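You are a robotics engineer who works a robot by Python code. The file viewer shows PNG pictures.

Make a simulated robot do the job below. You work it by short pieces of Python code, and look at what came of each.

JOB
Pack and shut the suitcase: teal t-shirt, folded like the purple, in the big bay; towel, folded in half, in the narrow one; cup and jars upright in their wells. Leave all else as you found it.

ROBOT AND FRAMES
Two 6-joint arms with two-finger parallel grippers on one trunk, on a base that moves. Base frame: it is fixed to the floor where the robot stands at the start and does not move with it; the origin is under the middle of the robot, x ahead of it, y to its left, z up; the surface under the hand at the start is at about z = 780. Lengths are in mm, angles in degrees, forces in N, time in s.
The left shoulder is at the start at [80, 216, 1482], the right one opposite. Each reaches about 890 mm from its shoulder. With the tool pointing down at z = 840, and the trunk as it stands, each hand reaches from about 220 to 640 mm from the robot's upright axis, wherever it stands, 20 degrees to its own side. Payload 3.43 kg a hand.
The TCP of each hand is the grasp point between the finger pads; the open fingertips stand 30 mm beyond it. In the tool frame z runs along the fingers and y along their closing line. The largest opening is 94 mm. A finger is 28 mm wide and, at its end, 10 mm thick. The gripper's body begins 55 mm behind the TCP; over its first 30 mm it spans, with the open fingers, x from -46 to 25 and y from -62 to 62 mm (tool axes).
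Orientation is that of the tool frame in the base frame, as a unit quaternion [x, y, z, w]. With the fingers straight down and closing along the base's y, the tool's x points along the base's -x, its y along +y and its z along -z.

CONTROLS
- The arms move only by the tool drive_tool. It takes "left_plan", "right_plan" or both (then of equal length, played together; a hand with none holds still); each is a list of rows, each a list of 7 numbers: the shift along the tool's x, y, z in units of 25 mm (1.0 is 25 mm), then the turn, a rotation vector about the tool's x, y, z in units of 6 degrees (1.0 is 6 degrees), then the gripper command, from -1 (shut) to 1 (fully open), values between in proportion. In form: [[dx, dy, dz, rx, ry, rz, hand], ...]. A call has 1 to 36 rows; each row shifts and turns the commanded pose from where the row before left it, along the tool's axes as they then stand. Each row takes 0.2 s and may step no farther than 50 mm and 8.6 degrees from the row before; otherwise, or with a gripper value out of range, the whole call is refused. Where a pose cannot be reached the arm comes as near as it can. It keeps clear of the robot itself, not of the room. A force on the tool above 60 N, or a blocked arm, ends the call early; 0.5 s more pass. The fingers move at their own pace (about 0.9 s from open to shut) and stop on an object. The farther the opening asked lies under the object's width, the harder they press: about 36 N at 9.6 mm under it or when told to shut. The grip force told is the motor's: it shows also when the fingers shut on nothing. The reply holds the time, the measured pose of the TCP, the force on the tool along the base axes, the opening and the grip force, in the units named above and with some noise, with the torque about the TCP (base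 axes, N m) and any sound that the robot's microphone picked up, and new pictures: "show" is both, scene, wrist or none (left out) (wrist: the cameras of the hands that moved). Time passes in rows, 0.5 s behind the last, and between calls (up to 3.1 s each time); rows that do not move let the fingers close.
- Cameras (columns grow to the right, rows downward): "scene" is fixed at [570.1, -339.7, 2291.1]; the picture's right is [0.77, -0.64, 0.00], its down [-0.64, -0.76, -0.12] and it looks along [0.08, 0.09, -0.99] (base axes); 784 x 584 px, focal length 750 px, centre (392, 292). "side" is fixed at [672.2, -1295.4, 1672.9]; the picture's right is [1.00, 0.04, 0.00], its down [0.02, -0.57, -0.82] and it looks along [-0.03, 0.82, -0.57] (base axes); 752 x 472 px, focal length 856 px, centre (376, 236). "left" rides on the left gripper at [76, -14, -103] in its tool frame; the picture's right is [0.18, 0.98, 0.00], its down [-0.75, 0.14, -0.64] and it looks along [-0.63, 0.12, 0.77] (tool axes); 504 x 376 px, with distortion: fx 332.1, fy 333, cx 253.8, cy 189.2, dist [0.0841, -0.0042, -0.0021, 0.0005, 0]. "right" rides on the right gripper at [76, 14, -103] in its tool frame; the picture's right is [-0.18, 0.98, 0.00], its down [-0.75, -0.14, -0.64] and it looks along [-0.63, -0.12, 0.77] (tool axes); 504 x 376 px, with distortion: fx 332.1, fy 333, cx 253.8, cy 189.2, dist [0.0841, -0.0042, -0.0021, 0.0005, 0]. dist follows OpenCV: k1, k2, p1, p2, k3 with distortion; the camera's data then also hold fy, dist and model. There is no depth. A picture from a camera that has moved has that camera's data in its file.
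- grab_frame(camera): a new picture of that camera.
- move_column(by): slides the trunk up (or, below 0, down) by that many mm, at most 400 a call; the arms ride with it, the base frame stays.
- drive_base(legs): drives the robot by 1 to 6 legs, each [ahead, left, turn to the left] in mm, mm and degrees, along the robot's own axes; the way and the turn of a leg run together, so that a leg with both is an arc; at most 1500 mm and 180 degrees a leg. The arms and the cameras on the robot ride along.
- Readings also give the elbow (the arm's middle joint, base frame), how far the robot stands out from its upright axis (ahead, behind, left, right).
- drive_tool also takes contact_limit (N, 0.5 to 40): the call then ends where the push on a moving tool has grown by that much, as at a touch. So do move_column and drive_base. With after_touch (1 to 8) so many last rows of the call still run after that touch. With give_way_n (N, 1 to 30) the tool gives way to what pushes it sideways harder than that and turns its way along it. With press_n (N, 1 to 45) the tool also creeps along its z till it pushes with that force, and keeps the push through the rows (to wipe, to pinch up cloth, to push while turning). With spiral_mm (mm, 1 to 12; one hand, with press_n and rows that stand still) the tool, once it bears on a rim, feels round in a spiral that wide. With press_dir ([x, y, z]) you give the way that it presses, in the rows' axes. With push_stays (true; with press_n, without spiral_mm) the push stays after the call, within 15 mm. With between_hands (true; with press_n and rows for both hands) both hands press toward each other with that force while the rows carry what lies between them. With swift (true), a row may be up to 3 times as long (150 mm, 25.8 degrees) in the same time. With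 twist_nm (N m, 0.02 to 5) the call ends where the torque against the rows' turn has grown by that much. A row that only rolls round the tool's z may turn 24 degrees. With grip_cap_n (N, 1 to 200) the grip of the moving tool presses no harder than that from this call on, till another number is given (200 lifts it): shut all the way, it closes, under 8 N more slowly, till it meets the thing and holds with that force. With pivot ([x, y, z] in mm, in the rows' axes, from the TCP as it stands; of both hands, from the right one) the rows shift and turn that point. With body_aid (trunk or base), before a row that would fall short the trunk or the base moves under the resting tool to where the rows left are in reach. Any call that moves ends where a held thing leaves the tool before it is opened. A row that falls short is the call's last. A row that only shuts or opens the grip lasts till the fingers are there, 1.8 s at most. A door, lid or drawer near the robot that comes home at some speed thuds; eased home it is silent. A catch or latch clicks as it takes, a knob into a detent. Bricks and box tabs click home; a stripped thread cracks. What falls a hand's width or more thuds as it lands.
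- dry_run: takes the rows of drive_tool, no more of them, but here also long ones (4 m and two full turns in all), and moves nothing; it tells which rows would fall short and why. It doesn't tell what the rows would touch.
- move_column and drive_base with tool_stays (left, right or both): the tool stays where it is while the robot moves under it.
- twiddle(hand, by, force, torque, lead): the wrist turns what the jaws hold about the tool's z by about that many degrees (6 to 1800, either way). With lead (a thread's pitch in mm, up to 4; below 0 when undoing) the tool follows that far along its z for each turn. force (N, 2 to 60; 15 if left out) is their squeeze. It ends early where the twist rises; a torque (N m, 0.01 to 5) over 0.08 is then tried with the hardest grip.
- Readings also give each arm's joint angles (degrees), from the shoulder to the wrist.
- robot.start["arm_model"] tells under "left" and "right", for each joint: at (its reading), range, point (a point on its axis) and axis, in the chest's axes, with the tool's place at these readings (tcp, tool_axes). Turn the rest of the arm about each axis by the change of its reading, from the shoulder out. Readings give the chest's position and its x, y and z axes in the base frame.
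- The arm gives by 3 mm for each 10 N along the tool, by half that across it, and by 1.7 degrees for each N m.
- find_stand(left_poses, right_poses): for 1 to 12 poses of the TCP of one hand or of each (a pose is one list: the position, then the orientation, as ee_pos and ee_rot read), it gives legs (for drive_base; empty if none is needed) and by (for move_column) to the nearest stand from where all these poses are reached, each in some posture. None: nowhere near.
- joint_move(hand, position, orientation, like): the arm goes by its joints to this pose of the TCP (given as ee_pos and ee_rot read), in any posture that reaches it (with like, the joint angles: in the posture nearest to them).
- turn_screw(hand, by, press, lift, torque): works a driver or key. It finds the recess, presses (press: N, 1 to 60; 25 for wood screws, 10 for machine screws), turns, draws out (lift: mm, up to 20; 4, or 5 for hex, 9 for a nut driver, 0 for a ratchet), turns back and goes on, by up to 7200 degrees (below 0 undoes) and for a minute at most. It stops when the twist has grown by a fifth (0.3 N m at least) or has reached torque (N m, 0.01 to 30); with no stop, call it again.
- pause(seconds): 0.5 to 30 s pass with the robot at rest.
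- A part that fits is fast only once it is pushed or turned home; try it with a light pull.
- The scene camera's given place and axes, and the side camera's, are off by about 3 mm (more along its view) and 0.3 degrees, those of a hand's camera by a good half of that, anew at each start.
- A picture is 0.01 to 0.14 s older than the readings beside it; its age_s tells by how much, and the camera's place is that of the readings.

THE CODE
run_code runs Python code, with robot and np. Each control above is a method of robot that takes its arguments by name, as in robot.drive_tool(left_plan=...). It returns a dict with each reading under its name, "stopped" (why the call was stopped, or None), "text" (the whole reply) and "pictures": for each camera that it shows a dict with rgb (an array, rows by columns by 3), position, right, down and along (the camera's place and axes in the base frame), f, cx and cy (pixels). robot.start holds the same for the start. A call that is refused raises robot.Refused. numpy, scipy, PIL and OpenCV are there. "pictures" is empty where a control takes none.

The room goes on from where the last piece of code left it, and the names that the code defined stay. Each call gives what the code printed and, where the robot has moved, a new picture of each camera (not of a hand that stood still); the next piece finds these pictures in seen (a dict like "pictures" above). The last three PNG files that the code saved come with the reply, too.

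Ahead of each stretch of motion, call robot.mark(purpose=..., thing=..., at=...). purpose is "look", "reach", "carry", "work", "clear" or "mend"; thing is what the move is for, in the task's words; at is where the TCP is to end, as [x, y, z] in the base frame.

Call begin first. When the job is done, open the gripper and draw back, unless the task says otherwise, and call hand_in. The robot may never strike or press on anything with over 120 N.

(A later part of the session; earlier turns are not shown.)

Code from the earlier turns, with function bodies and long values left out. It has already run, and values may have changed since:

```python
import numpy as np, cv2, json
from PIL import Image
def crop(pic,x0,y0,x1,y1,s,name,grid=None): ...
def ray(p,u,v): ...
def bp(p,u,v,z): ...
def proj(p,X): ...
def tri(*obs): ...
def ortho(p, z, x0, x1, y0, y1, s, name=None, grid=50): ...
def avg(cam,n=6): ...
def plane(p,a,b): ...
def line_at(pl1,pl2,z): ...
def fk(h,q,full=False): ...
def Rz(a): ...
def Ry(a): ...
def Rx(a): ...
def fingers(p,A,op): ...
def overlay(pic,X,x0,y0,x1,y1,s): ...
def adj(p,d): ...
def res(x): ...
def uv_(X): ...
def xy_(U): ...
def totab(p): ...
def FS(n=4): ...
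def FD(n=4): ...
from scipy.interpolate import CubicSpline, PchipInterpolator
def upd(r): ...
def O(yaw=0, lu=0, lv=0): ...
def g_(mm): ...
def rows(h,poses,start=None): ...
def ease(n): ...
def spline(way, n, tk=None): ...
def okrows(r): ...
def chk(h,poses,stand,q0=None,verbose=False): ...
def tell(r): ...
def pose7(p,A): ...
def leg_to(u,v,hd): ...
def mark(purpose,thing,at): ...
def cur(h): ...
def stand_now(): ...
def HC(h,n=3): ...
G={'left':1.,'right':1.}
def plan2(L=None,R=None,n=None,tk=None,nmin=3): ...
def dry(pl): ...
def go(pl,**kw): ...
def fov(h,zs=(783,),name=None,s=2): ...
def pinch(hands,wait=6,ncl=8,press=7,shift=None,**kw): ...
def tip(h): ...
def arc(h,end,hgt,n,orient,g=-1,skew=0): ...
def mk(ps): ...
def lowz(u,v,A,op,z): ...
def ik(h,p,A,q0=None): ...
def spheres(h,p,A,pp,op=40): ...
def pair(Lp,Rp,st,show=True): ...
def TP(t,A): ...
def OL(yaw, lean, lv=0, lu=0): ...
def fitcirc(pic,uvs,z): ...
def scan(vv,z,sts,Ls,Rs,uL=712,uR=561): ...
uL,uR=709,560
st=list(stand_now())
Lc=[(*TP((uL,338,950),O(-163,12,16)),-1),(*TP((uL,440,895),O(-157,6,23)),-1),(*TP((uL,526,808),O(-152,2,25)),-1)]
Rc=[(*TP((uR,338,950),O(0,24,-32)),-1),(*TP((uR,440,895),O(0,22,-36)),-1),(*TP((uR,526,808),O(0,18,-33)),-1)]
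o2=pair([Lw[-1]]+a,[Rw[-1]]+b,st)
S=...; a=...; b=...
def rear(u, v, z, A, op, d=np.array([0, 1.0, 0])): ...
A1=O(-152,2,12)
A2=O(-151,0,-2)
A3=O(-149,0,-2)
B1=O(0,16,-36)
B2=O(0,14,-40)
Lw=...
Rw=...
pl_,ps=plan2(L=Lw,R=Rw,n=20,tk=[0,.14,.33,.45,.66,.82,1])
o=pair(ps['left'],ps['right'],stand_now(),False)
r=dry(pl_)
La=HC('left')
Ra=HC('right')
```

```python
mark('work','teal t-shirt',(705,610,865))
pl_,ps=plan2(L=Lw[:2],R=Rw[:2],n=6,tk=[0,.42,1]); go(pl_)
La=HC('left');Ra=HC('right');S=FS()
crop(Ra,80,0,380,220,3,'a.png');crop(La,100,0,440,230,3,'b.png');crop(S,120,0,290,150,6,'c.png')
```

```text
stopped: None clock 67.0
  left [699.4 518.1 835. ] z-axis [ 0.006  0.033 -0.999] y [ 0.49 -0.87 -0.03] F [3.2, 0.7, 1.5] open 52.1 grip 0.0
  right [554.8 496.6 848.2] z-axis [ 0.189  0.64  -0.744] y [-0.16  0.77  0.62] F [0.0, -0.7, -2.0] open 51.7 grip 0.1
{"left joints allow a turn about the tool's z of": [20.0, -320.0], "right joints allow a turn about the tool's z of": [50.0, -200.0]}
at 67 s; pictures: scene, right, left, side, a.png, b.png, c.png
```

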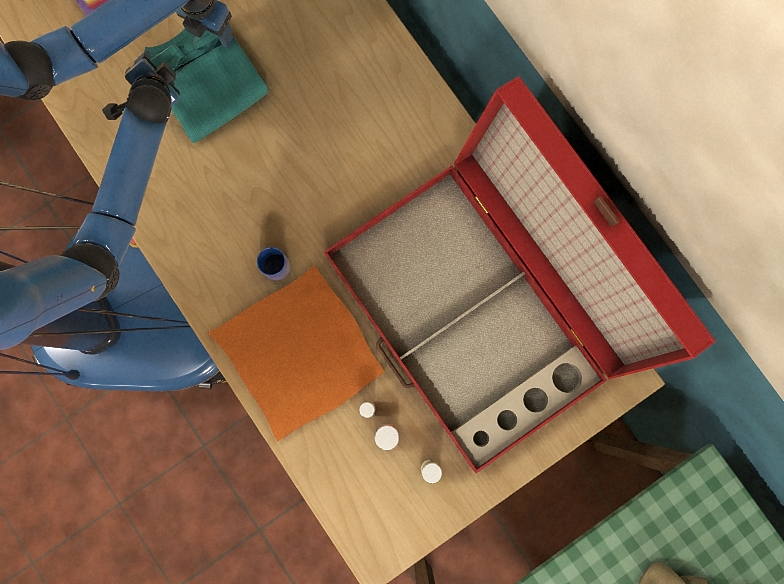

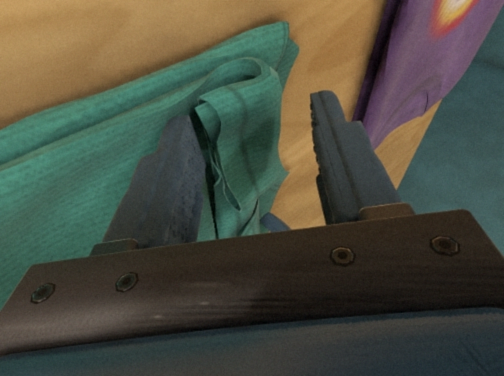

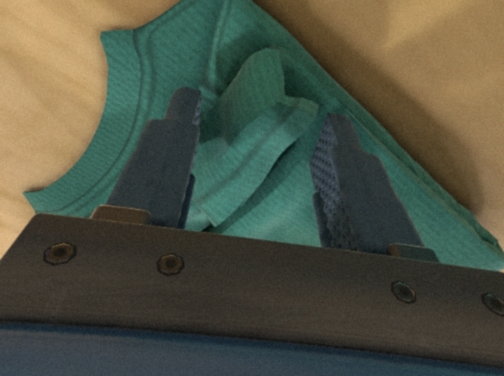

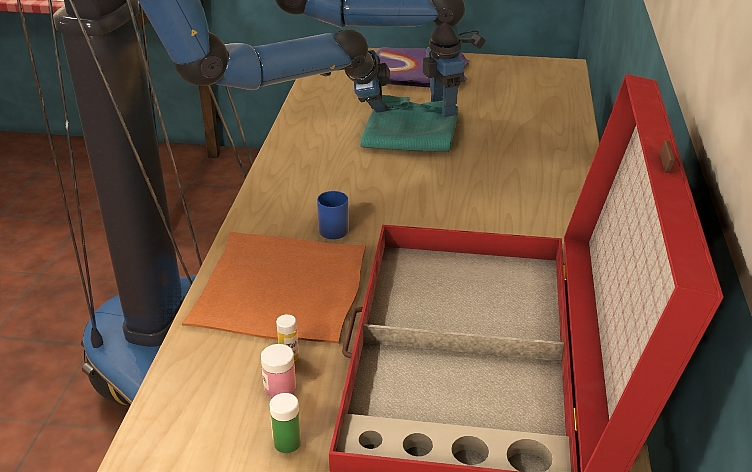

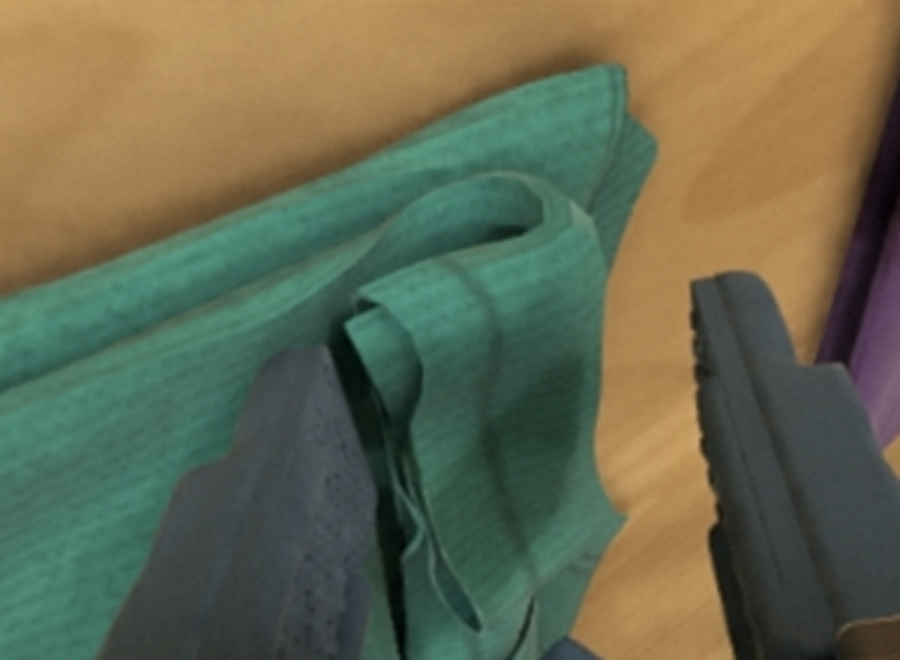

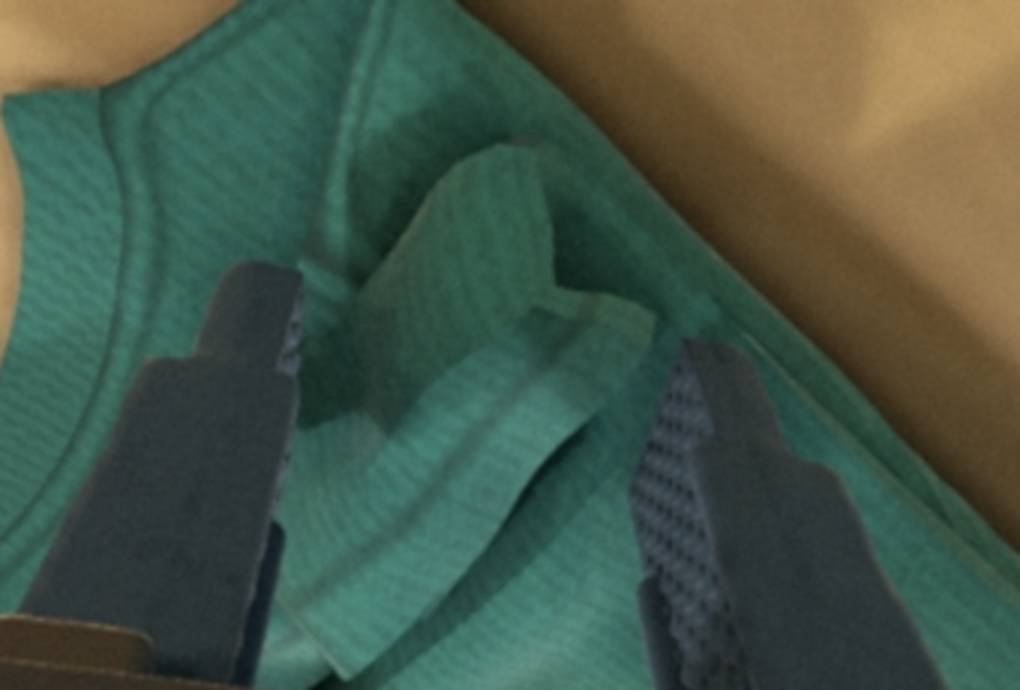

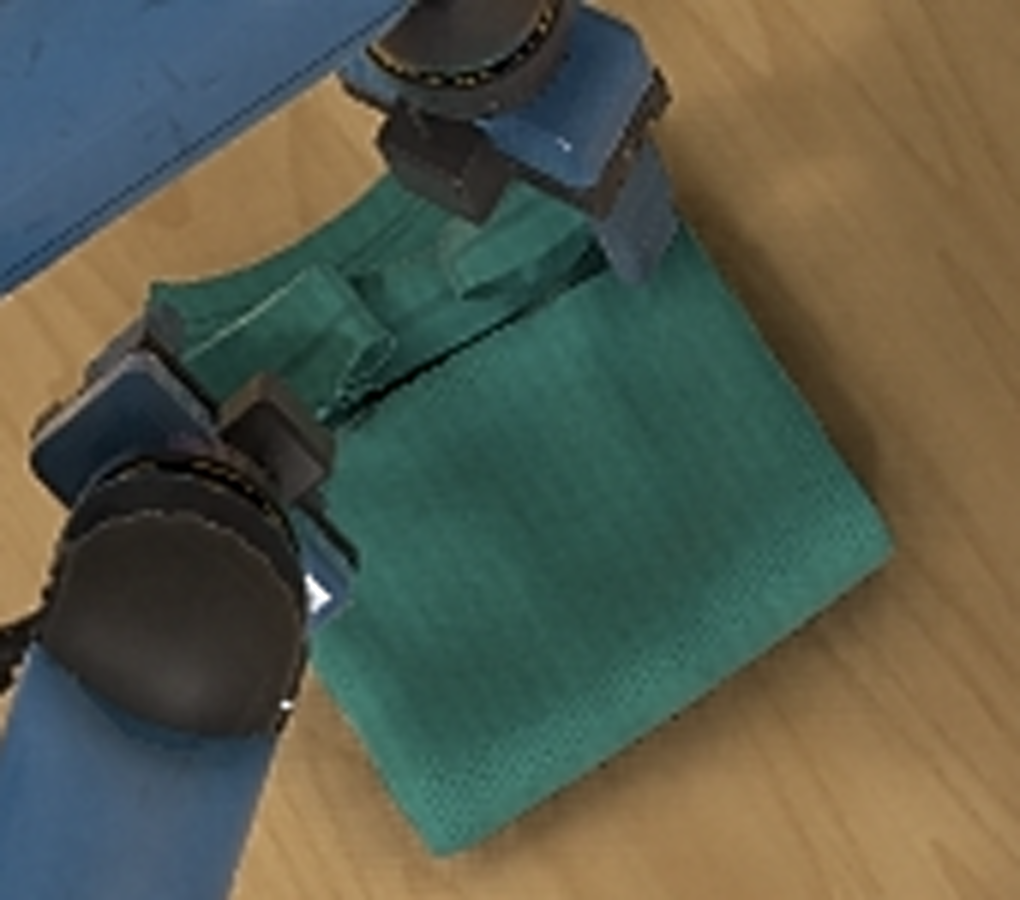

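```python
A4=O(-149,0,14)
Lw2=[(rear(710,508,799.5,A2,52),A2,g_(52)),(rear(710,548,798,A2,46),A2,g_(46)),(rear(710,584,798,A3,38),A3,g_(38)),(rear(710,596,838,A4,38),A4,g_(38))]
Rw2=[(rear(566,506,796,B2,52),B2,g_(52)),(rear(566,548,795,B2,46),B2,g_(46)),(rear(566,584,795,B2,38),B2,g_(38)),(rear(566,596,832,B2,38),B2,g_(38))]
pl_,ps=plan2(L=Lw2,R=Rw2,n=14,tk=[0,.12,.42,.7,1])
o=pair(ps['left'],ps['right'],stand_now(),False); print([x[:3]+x[7:8] for x in o])
r=dry(pl_)
if 'every row' in r['text'] and min(x[2] for x in o)>10:
    go(pl_)
    S=FS();D=FD();crop(S,120,0,290,150,5,'b.png');crop(D,340,60,490,165,7,'c.png')
    a=ortho(S,792,450,850,250,680,1.8); b=ortho(D,792,450,850,250,680,1.8)
    Image.fromarray(np.hstack([a,b])).save('a.png')
```

```text
[(0, 0, 25, -152), (0, 0, 26, -153), (0, 0, 26, -154), (0, 0, 25, -155), (0, 0, 23, -156), (0, 0, 23, -158), (0, 0, 23, -158), (0, 0, 23, -159), (0, 0, 23, -160), (0, 0, 24, -162), (0, 0, 23, -164), (0, 0, 19, -166), (0, 0, 15, -167), (0, 0, 13, -167)]
14 rows; dry: every row is in reach
stopped: None clock 70.3
  left [701.  619.5 865.3] z-axis [-0.006 -0.242 -0.97 ] y [ 0.52 -0.83  0.2 ] F [1.7, -2.7, -1.6] open 38.4 grip 0.1
  right [557.1 591.5 875.4] z-axis [ 0.183  0.642 -0.745] y [-0.15  0.77  0.62] F [0.3, -2.7, -2.2] open 37.6 grip 0.1
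{"left joints allow a turn about the tool's z of": [0.0, -340.0], "right joints allow a turn about the tool's z of": [40.0, -210.0]}
at 70 s; pictures: scene, right, left, side, b.png, c.png, a.png
```

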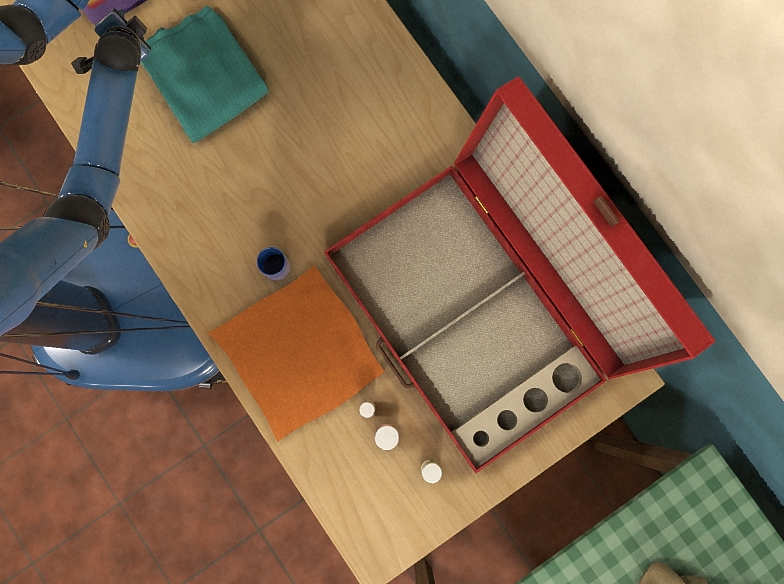

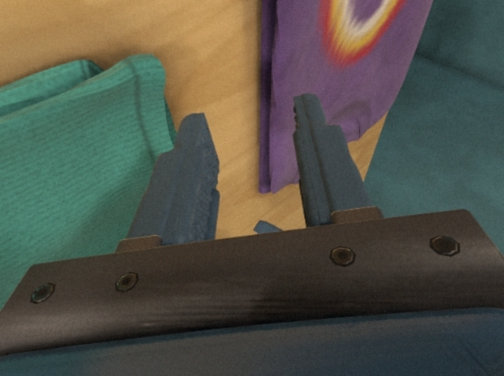

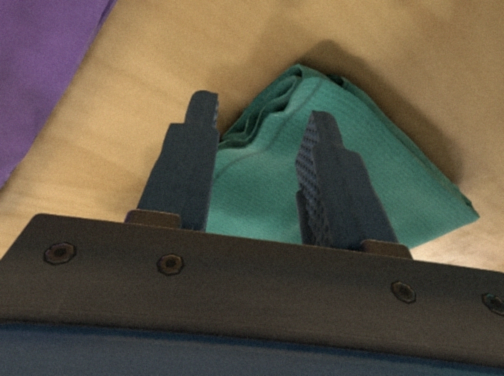

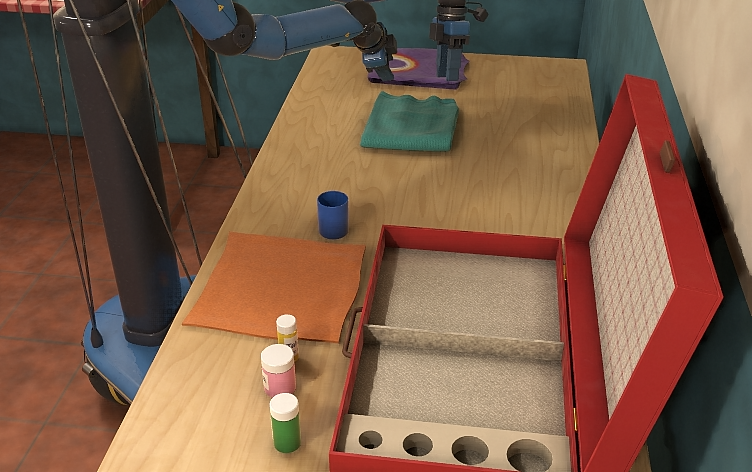

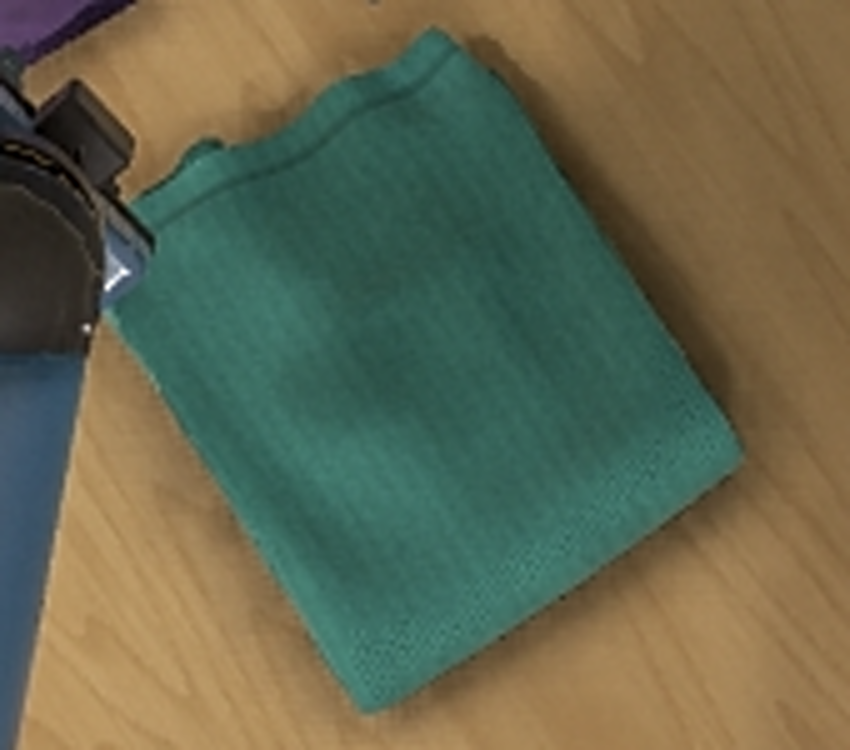

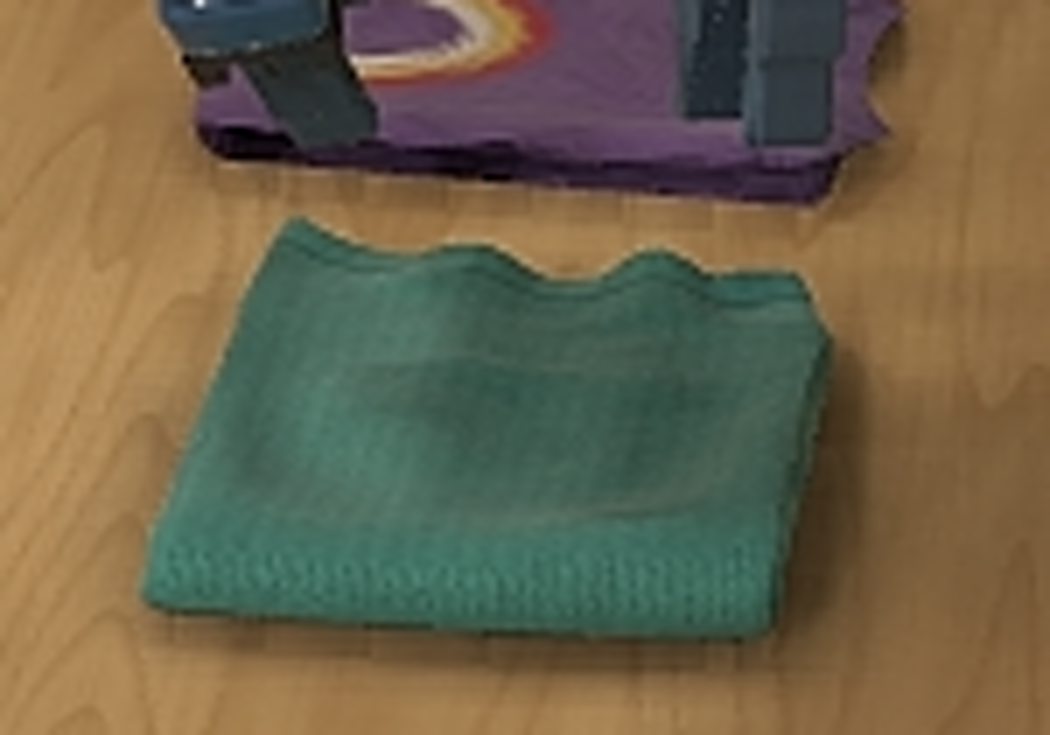

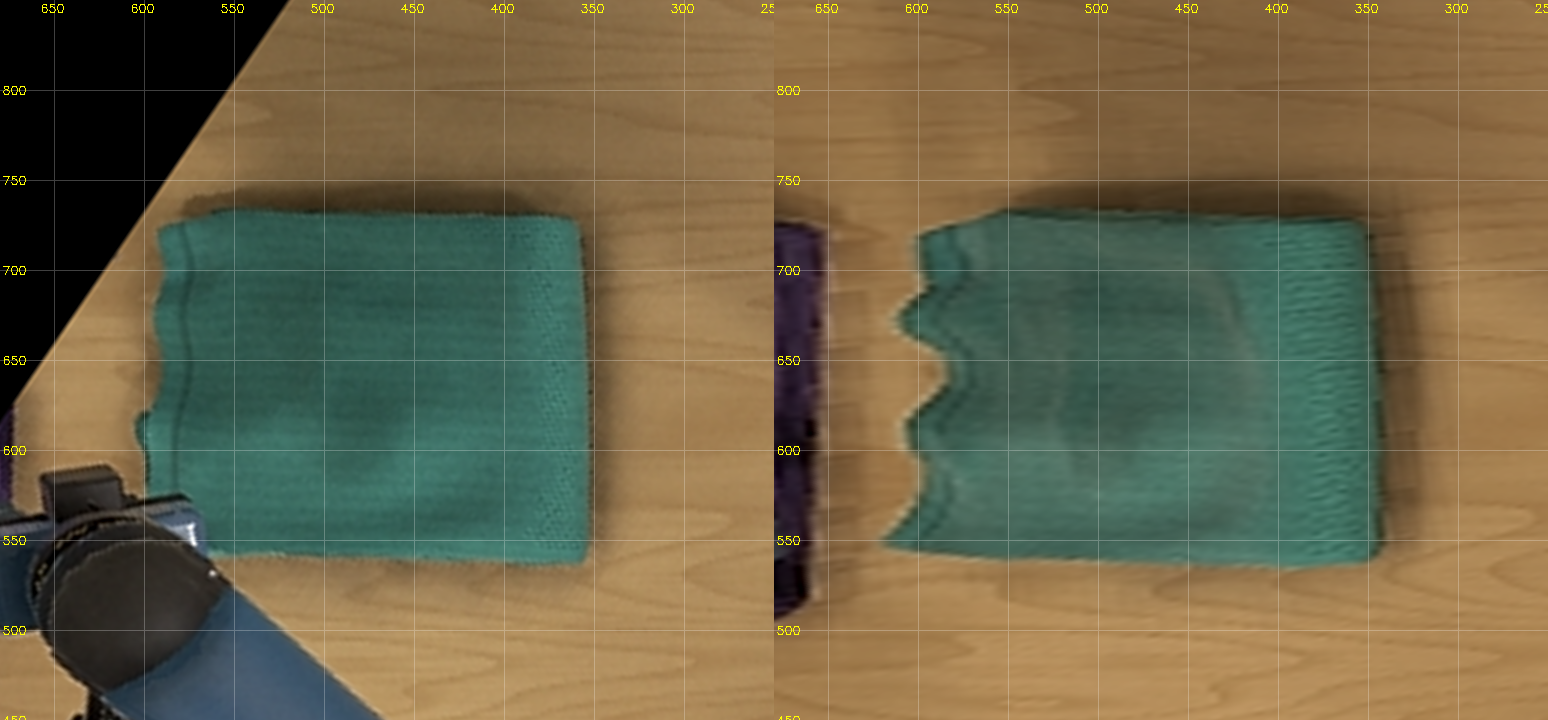

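```python
st=list(stand_now())
def OF(yaw,side,roll):
    # pair frame: yaw of the pair about z, roll about the fold's axis (+ = toward the packet's first trailing side), side: own outward lean
    return Rz(yaw)@Rx(-roll)@side
for sl,sr in ((-10,28),(-14,28),(-14,24),(-8,32)):
    SL=O(-179,sl);SR=O(0,sr)
    print(sl,sr);pair([TP((708,368,787),OF(0,SL,-9))],[TP((562,368,787),OF(0,SR,-9))],st)
SL=O(-179,-12);SR=O(0,28)
def pairpose(c,yaw,roll,half=73):
    e=Rz(yaw)@np.array([half,0,0]); c=np.asarray(c,float)
    return TP(c+e,OF(yaw,SL,roll)),TP(c-e,OF(yaw,SR,roll))
for cz in (1403,1500):
    st[3]=cz; print(cz)
    W_=[pairpose(*a) for a in [((635,372,810),0,-5),((635,375,870),5,5),((635,370,930),15,15),((635,360,990),30,25),((635,340,1050),55,35),((635,300,1100),84,40)]]
    pair([w[0] for w in W_],[w[1] for w in W_],st)
st=[145,-123,0,1500];print('lay')
W_=[pairpose(*a) for a in [((635,-123,1100),90,40),((800,-123,1090),90,40),((915,-123,1040),90,38),((915,-123,1000),90,38),((810,-123,900),90,30),((712,-123,800),90,20),((712,-123,800),90,0)]]
pair([w[0] for w in W_],[w[1] for w in W_],st);
```

```text
-10 28
   err 0 0 clear 43 elbow 44 87 pitch -90 -63 roll -159 52
-14 28
   err 0 0 clear 65 elbow 33 87 pitch -88 -63 roll -159 52
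-14 24
   err 0 0 clear 51 elbow 33 86 pitch -88 -66 roll -159 48
-8 32
   err 0 0 clear 48 elbow 48 87 pitch -90 -60 roll -158 56
1403
   err 0 0 clear 24 elbow 51 89 pitch -96 -70 roll -162 52
   err 0 0 clear -10 elbow 69 97 pitch -107 -85 roll -162 42
   err 0 0 clear 20 elbow 84 106 pitch -113 -95 roll -153 25
   err 2 0 clear 66 elbow 101 117 pitch -114 -98 roll -137 2
   err 0 0 clear 122 elbow 124 132 pitch -107 -91 roll -113 -34
   err 0 0 clear 122 elbow 142 137 pitch -103 -94 roll -81 -75
1500
   err 16 0 clear 103 elbow 15 66 pitch -67 -52 roll -161 59
   err 0 0 clear 45 elbow 46 78 pitch -87 -69 roll -164 50
   err 0 0 clear 24 elbow 68 90 pitch -97 -80 roll -159 33
   err 0 0 clear 69 elbow 89 104 pitch -100 -83 roll -146 11
   err 0 0 clear 122 elbow 113 120 pitch -92 -73 roll -122 -27
   err 0 0 clear 122 elbow 132 126 pitch -81 -75 roll -83 -81
lay
   err 0 0 clear 122 elbow 130 128 pitch -81 -78 roll -74 -90
   err 0 0 clear 122 elbow 100 96 pitch -74 -73 roll -81 -95
   err 0 0 clear 122 elbow 61 55 pitch -57 -57 roll -85 -106
   err 0 0 clear 122 elbow 53 45 pitch -50 -50 roll -86 -112
   err 0 0 clear 122 elbow 60 54 pitch -51 -51 roll -84 -109
   err 0 0 clear 122 elbow 54 46 pitch -48 -48 roll -83 -112
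   err 0 8 clear 122 elbow 16 15 pitch -54 -54 roll -87 -107
at 70 s; pictures: none, as the robot has not moved
```

```python
SL=O(-178,-13);SR=O(0,27)
AL=OF(0,SL,-9);AR=OF(0,SR,-9)
Lw=[(*TP((706,480,842),O(-160,-8,6)),g_(40)),(*TP((707,385,836),OF(0,O(-175,-12),-6)),g_(40)),(*TP((707,367,818),AL),g_(40))]
Rw=[(*TP((562,470,848),O(0,22,-32)),g_(40)),(*TP((564,380,838),OF(0,SR,-14)),g_(40)),(*TP((565,363,822),AR),g_(40))]
pl_,ps=plan2(L=Lw,R=Rw,n=12,tk=[0,.48,.84,1])
o=pair(ps['left'],ps['right'],stand_now(),False); print([x[:3]+x[7:8] for x in o])
r=dry(pl_)
if 'every row' in r['text'] and min(x[2] for x in o)>10:
    mark('reach','teal t-shirt',(707,367,818)); go(pl_)
    La,a=fov('left',(790,));Ra,b=fov('right',(790,))
    Image.fromarray(np.vstack([a[:480],b[:480]])).save('a.png')
    Image.fromarray(np.hstack([ortho(La,790,640,780,300,440,4,grid=10),ortho(Ra,790,500,640,300,440,4,grid=10)])).save('b.png')
```

```text
[(0, 0, 14, -166), (0, 0, 16, -165), (0, 0, 19, -163), (0, 0, 23, -162), (0, 0, 29, -160), (0, 0, 34, -158), (0, 0, 34, -158), (0, 0, 38, -158), (0, 0, 32, -158), (0, 0, 27, -158), (0, 0, 27, -158), (0, 0, 28, -158)]
12 rows; dry: every row is in reach
stopped: None clock 73.2
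  left [713.4 361.9 846.4] z-axis [-0.224  0.152 -0.963] y [ 0.04 -0.99 -0.16] F [0.2, 1.1, -0.1] open 38.4 grip 0.1
  right [551.4 358.2 848. ] z-axis [ 0.457  0.139 -0.878] y [0.   0.99 0.16] F [-0.7, 0.7, -1.2] open 40.7 grip 0.0
{"left joints allow a turn about the tool's z of": [10.0, -330.0], "right joints allow a turn about the tool's z of": [120.0, -220.0]}
at 73 s; pictures: scene, right, left, side, a.png, b.png
```

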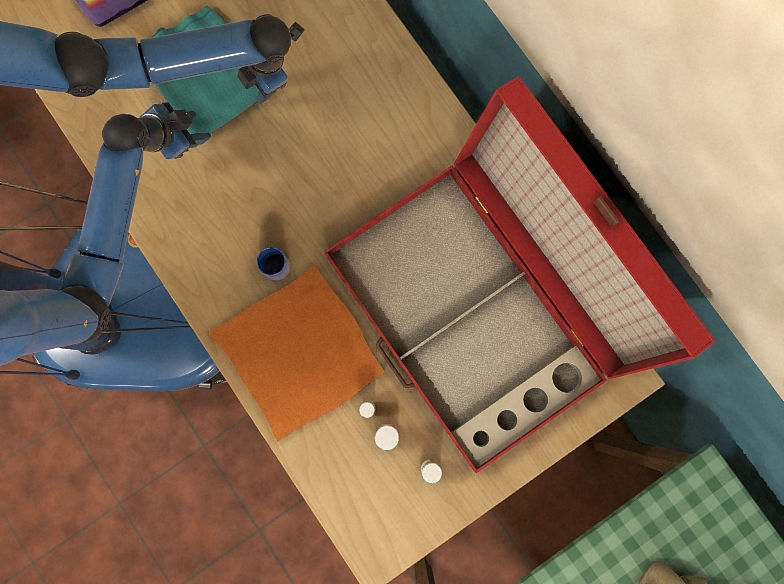

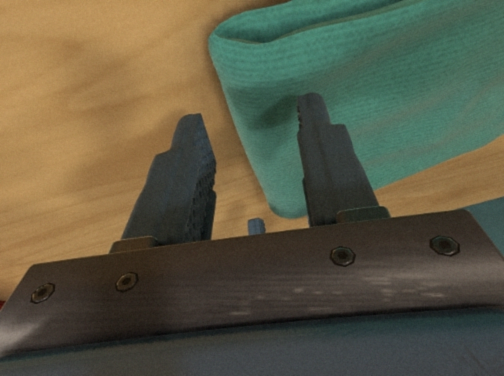

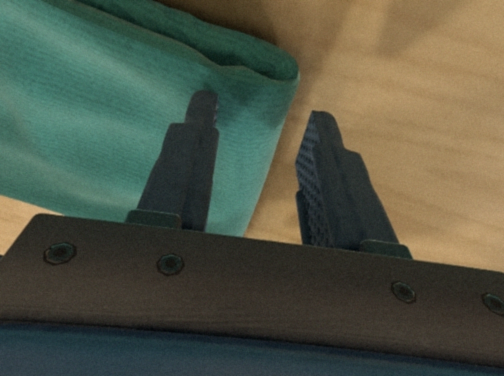

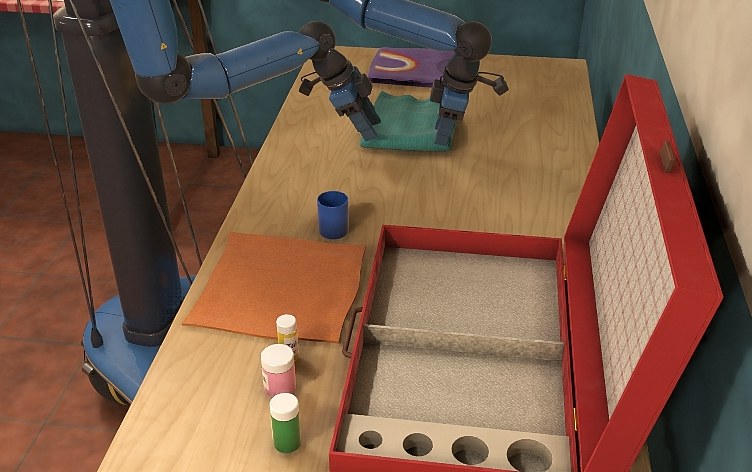

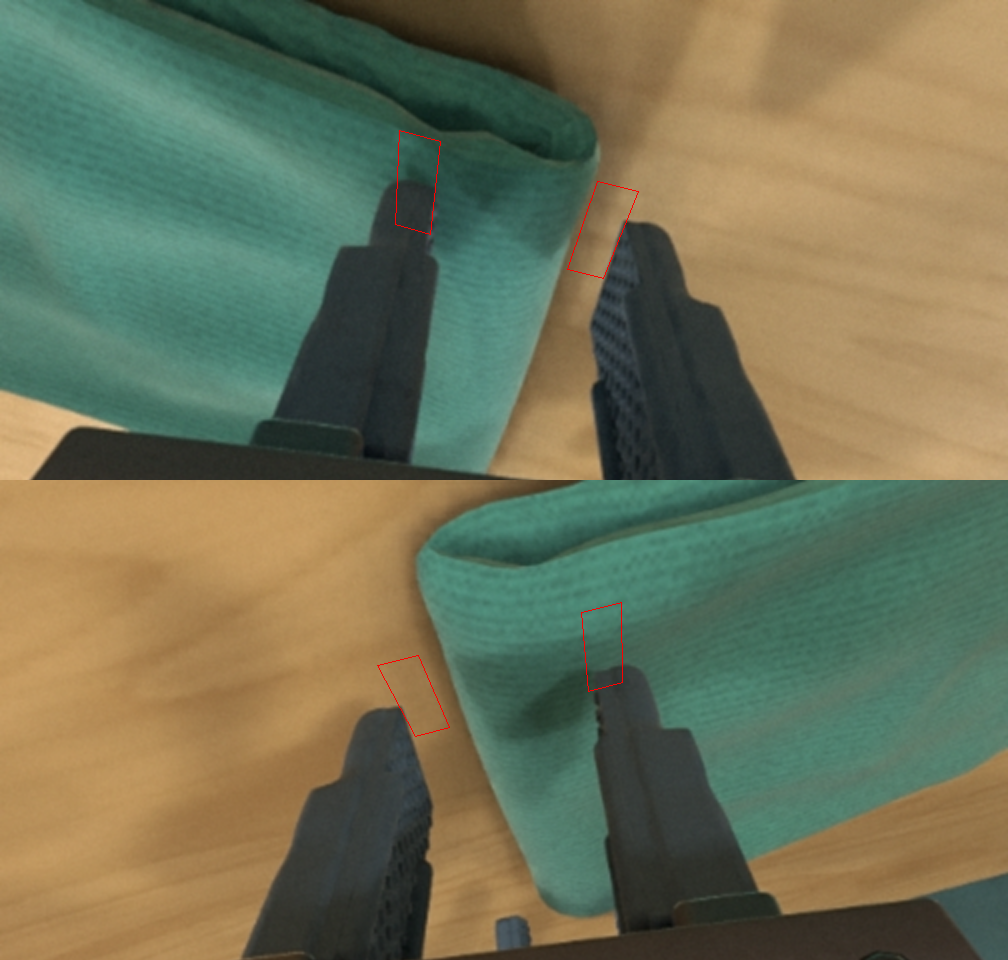

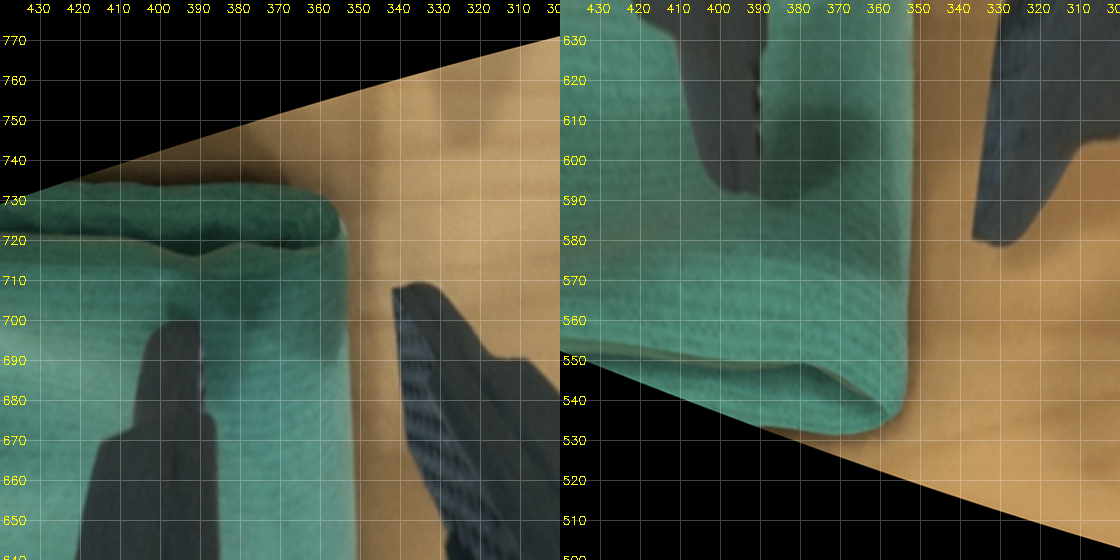

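```python
G['left']=g_(39)
go(plan2(L=[(*TP((703,367,793),AL),g_(39))],R=[(*TP((571,367.5,796),AR),g_(40))],n=4)[0])
mark('work','teal t-shirt',(709,374,817))
r=pinch(['left','right'],wait=6,ncl=10,press=7,shift={'left':(0,15,0),'right':(0,15,0)})
La=HC('left');Ra=HC('right')
a=cv2.resize(La['rgb'][0:200,130:380],None,fx=3,fy=3,interpolation=cv2.INTER_CUBIC);b=cv2.resize(Ra['rgb'][0:200,130:380],None,fx=3,fy=3,interpolation=cv2.INTER_CUBIC)
Image.fromarray(np.hstack([a,b])).save('a.png'); print(tip('left'),tip('right'))
```

```text
stopped: None clock 74.4
  left [709.5 363.6 821.8] z-axis [-0.226  0.151 -0.962] y [ 0.04 -0.99 -0.16] F [1.1, -0.6, 1.7] open 38.4 grip 0.5
  right [558.2 363.5 822.9] z-axis [ 0.457  0.139 -0.878] y [0.   0.99 0.16] F [0.1, -0.3, -2.5] open 40.7 grip 0.0
{"left joints allow a turn about the tool's z of": [10.0, -330.0], "right joints allow a turn about the tool's z of": [120.0, -220.0]}
stopped: None clock 78.2
  left [707.9 377.4 818.1] z-axis [-0.22   0.155 -0.963] y [ 0.03 -0.99 -0.17] F [0.5, -3.7, 6.8] open 8.4 grip 16.5
  right [563.5 380.1 817.9] z-axis [ 0.457  0.147 -0.877] y [0.   0.99 0.17] F [-0.9, -6.1, 7.6] open 8.4 grip 17.0
{'left_mean force': [0.62, -3.63, 6.86], 'right_mean force': [-0.72, -5.84, 7.8], "left joints allow a turn about the tool's z of": [10.0, -330.0], "right joints allow a turn about the tool's z of": [120.0, -220.0]}
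[701.27132922 382.04358616 789.20625895] [577.2403628  384.53318605 791.58780341]
at 80 s; pictures: scene, right, left, side, a.png
```

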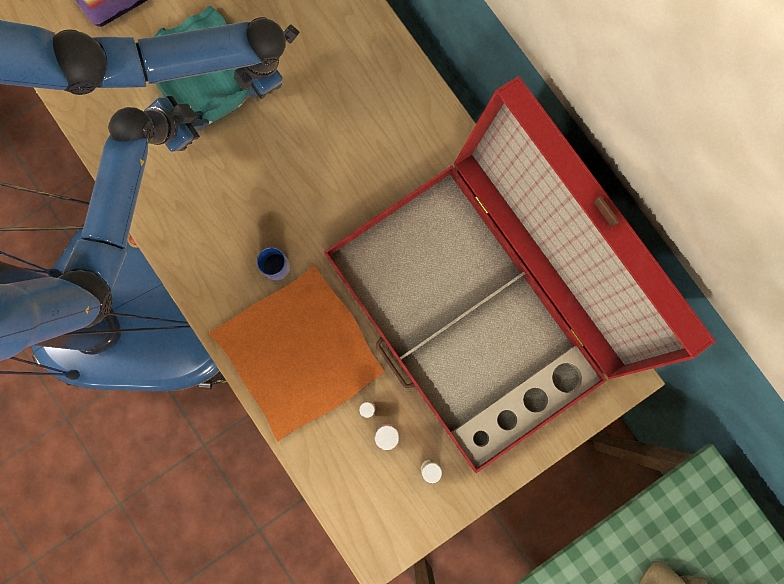

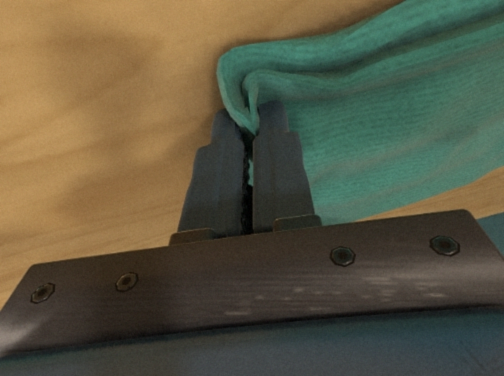

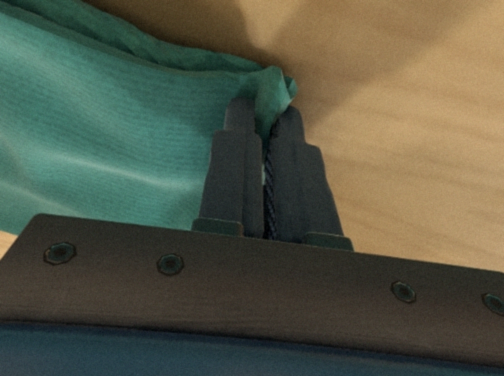

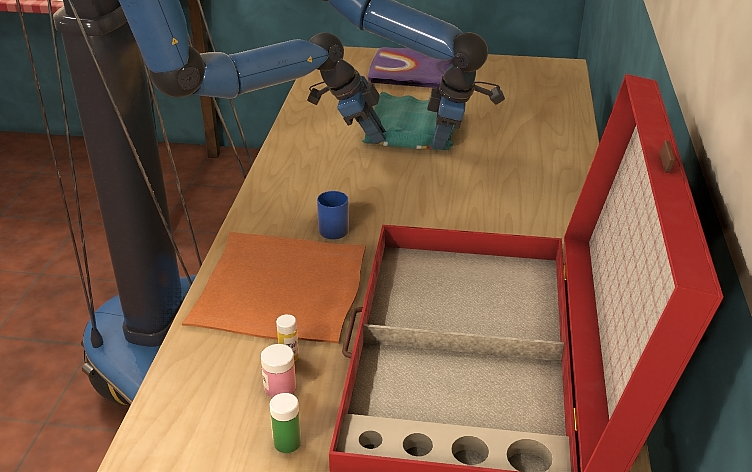

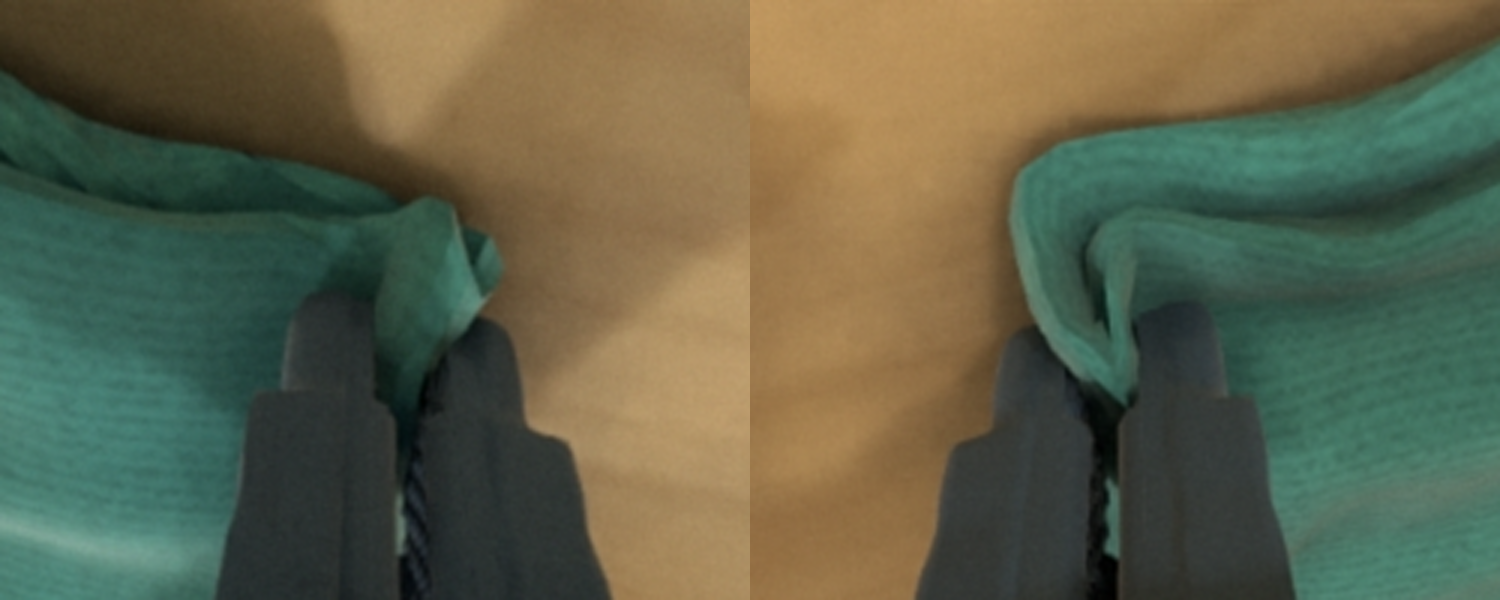

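```python
HALF=65.5
def pp_(c,yaw,roll,k=1.):
    # k: how much of the outward lean is kept
    e=Rz(yaw)@np.array([HALF,0,0]); c=np.asarray(c,float)
    return (*TP(c+e-[0,0,1.2],OF(yaw,O(-178,-13*k),roll)),-1),(*TP(c-e+[0,0,1.2],OF(yaw,O(0,27*k),roll)),-1)
def pairpath(keys,n,tk=None):
    K=np.array([[*c,y,r,k] for c,y,r,k in keys],float)
    if tk is None:
        d=np.maximum(np.linalg.norm(np.diff(K[:,:3],axis=0),axis=1),4*np.linalg.norm(np.diff(K[:,3:5],axis=0),axis=1)); tk=np.r_[0,np.cumsum(d)]/d.sum()
    V=PchipInterpolator(tk,K)(ease(n)); W_=[pp_(v[:3],*v[3:]) for v in V]
    return {'left':[w[0] for w in W_],'right':[w[1] for w in W_]}
keys=[((639,383,847),0,-9,1),((639,385,910),6,-7,1),((639,382,975),20,4,1),((639,368,1035),42,20,1),((639,338,1082),66,32,.9),((639,300,1105),84,38,.8)]
ps=pairpath(keys,20); st=list(stand_now()); st[3]=1462
o=pair(ps['left'],ps['right'],st)
```

```text
err 0 0 clear 29 elbow 44 85 pitch -93 -65 roll -159 50
   err 0 0 clear 21 elbow 49 88 pitch -97 -67 roll -159 48
   err 0 0 clear 14 elbow 54 91 pitch -101 -70 roll -158 45
   err 0 0 clear 11 elbow 59 95 pitch -105 -73 roll -157 42
   err 0 0 clear 15 elbow 65 99 pitch -109 -78 roll -155 36
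   err 0 0 clear 24 elbow 72 103 pitch -112 -83 roll -152 29
   err 4 0 clear 26 elbow 79 106 pitch -114 -87 roll -148 21
   err 9 0 clear 34 elbow 86 109 pitch -114 -90 roll -143 14
   err 9 0 clear 49 elbow 92 111 pitch -114 -92 roll -138 6
   err 5 0 clear 67 elbow 97 114 pitch -114 -92 roll -133 -2
   err 0 0 clear 87 elbow 103 117 pitch -114 -92 roll -127 -10
   err 0 0 clear 107 elbow 109 120 pitch -112 -91 roll -121 -19
   err 0 0 clear 106 elbow 115 123 pitch -109 -91 roll -115 -28
   err 0 0 clear 103 elbow 120 125 pitch -106 -90 roll -110 -36
   err 0 0 clear 101 elbow 125 127 pitch -103 -89 roll -104 -44
   err 0 0 clear 99 elbow 128 128 pitch -100 -89 roll -98 -51
   err 0 0 clear 97 elbow 131 129 pitch -97 -88 roll -92 -58
   err 0 0 clear 95 elbow 133 130 pitch -95 -88 roll -87 -64
   err 0 0 clear 93 elbow 135 130 pitch -94 -88 roll -82 -69
   err 0 0 clear 92 elbow 135 130 pitch -93 -88 roll -79 -72
at 80 s; pictures: none, as the robot has not moved
```

```python
keys=[((639,383,866),0,-9,1),((641,385,920),6,-7,1),((646,382,980),21,5,.95),((650,368,1037),43,21,.85),((648,338,1082),66,32,.8),((645,300,1105),84,38,.75)]
ps=pairpath(keys,20); st=list(stand_now()); st[3]=1480
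o=pair(ps['left'],ps['right'],st,False); print([x[:3]+x[5:6] for x in o])
if min(x[2] for x in o)>10 and max(max(x[:2]) for x in o)<1:
    mark('carry','teal t-shirt',(712,-123,830))
    tell(robot.move_column(by=1480-stand_now()[3]))
    pl_=mk(ps); print(okrows(pl_['left_plan']),okrows(pl_['right_plan'])); r=dry(pl_)
    if 'every row' in r['text']: go(pl_)
    D=FD(); crop(D,300,0,540,200,5,'a.png')
```

```text
[(0, 0, 29, -94), (0, 0, 22, -97), (0, 0, 16, -101), (0, 0, 14, -104), (0, 0, 18, -108), (0, 0, 28, -110), (0, 0, 31, -112), (0, 0, 38, -112), (0, 0, 49, -112), (0, 0, 64, -111), (0, 0, 82, -109), (0, 0, 95, -107), (0, 0, 94, -105), (0, 0, 93, -102), (0, 0, 92, -99), (0, 0, 91, -96), (0, 0, 90, -94), (0, 0, 89, -92), (0, 0, 89, -91), (0, 0, 88, -90)]
stopped: None clock 81.4
  left [708.1 379.1 892.2] z-axis [-0.222  0.155 -0.963] y [ 0.03 -0.99 -0.17] F [2.6, -0.2, -1.0] open 8.0 grip 15.2
  right [563.2 380.5 890.5] z-axis [ 0.452  0.143 -0.88 ] y [-0.    0.99  0.16] F [-0.6, 0.7, -4.3] open 7.2 grip 12.9
True True
20 rows; dry: every row is in reach
stopped: None clock 86.2
  left [ 635.6  372.1 1128.7] z-axis [ 0.583 -0.231 -0.779] y [ 0.79 -0.05  0.61] F [0.3, -3.5, -1.3] open 7.2 grip 14.4
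  right [ 619.   226.9 1128.6] z-axis [ 0.613  0.282 -0.738] y [-0.78  0.08 -0.62] F [-1.5, 0.4, -2.4] open 6.8 grip 11.3
{"left joints allow a turn about the tool's z of": [90.0, -250.0], "right joints allow a turn about the tool's z of": [240.0, -100.0]}
at 88 s; pictures: scene, right, left, side, a.png
```

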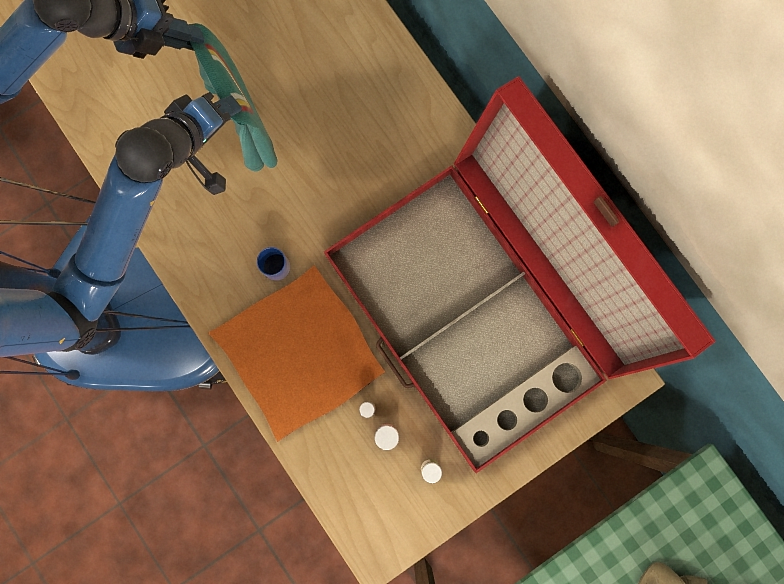

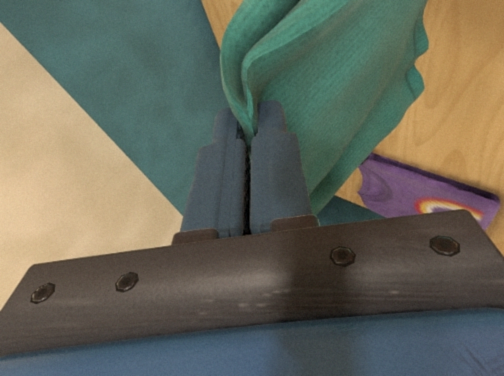

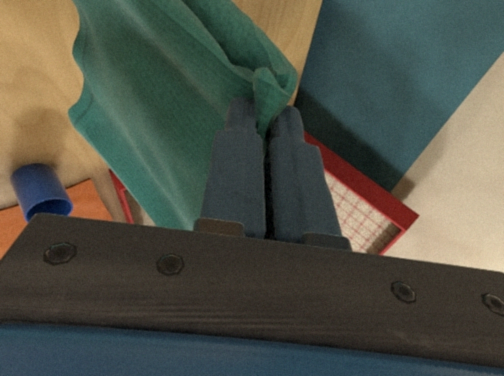

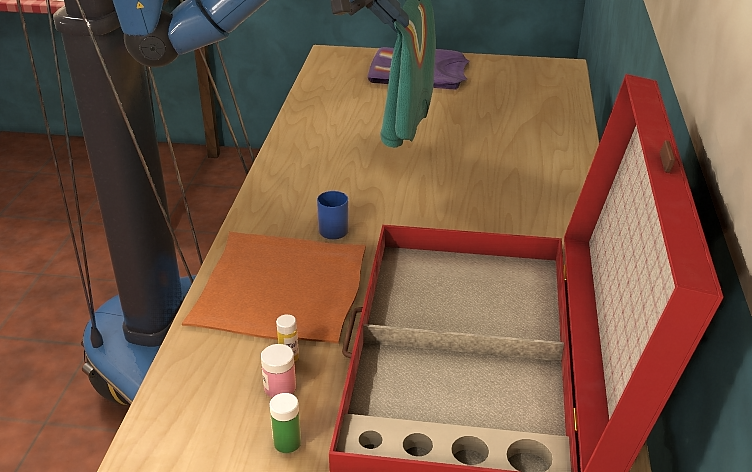

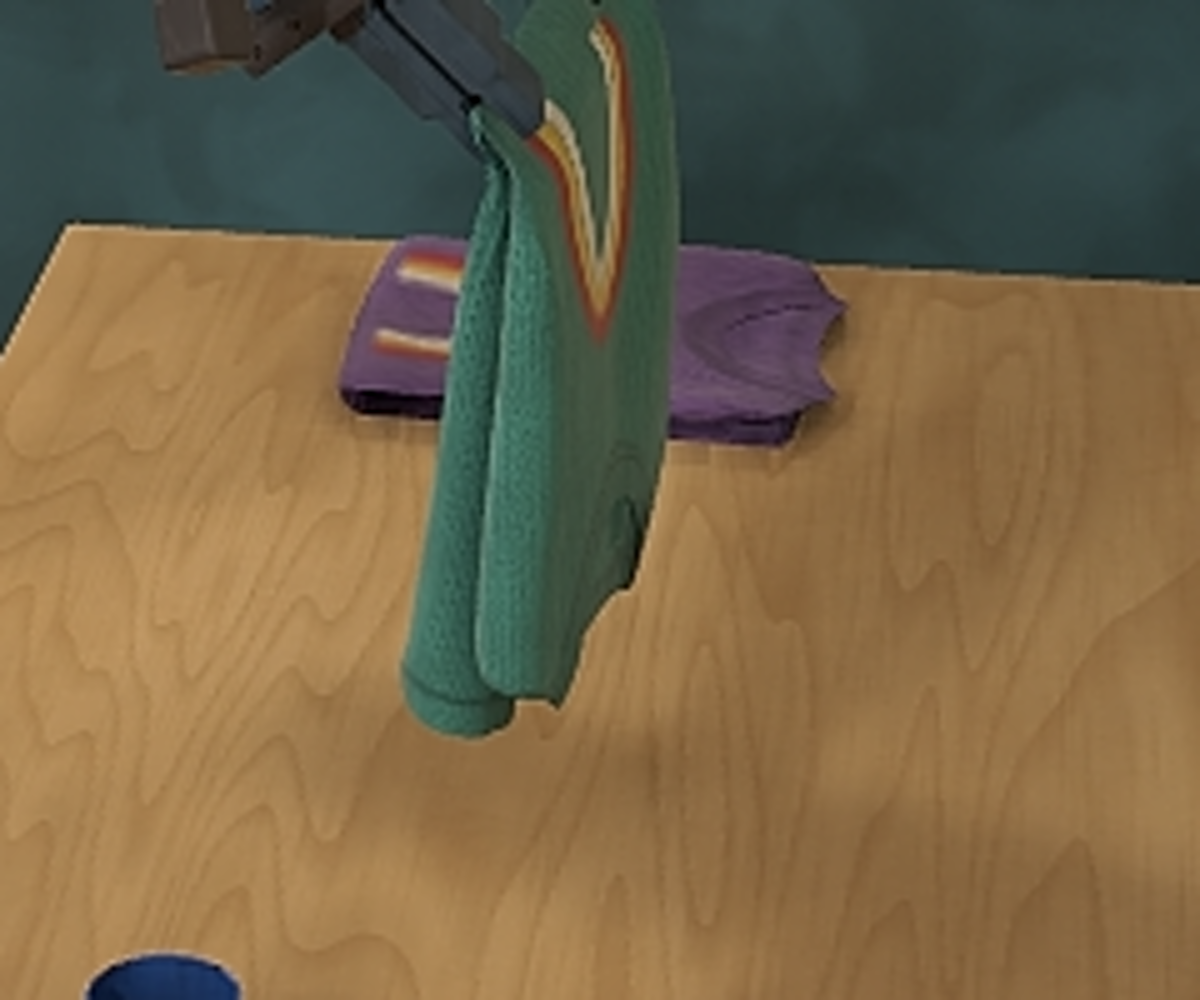

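```python
S=FS(); print('bottom',tri((S,254,171),(D,393,147)))
lg=leg_to(148,-121,0); print(lg)
r=tell(robot.drive_base(legs=[lg])); print(stand_now())
robot.pause(seconds=0.5) if False else None
S=FS();D=FD();La=HC('left');Ra=HC('right')
tl,tr=tip('left'),tip('right');print(tl,tr)
FL=fingers(*cur('left'),7);FR=fingers(*cur('right'),7)
Image.fromarray(np.hstack([overlay(S,np.r_[FL,FR],280,220,440,380,5),overlay(D,np.r_[FL,FR],330,50,490,210,5)])).save('a.png')
```

```text
bottom (array([617.4, 208.2, 870.6]), [8.5, 8.5])
[26.25467989385628, -420.1766934235324, 5.995341527249618]
stopped: None clock 90.9
  left [ 630.1  -11.  1128.5] z-axis [ 0.604 -0.172 -0.779] y [0.79 0.03 0.61] F [-0.2, -1.9, 0.6] open 7.2 grip 13.8
  right [ 628.6 -156.4 1128.5] z-axis [ 0.582  0.341 -0.738] y [-0.79  0.   -0.62] F [1.8, 0.9, -4.3] open 6.8 grip 11.1
(148.2672948238827, -131.53561290053239, -0.35232439686413475, 1481.3)
[ 648.21706655  -16.19010774 1105.1424494 ] [ 646.03892156 -146.15856279 1106.34621103]
at 92 s; pictures: scene, right, left, side, a.png
```

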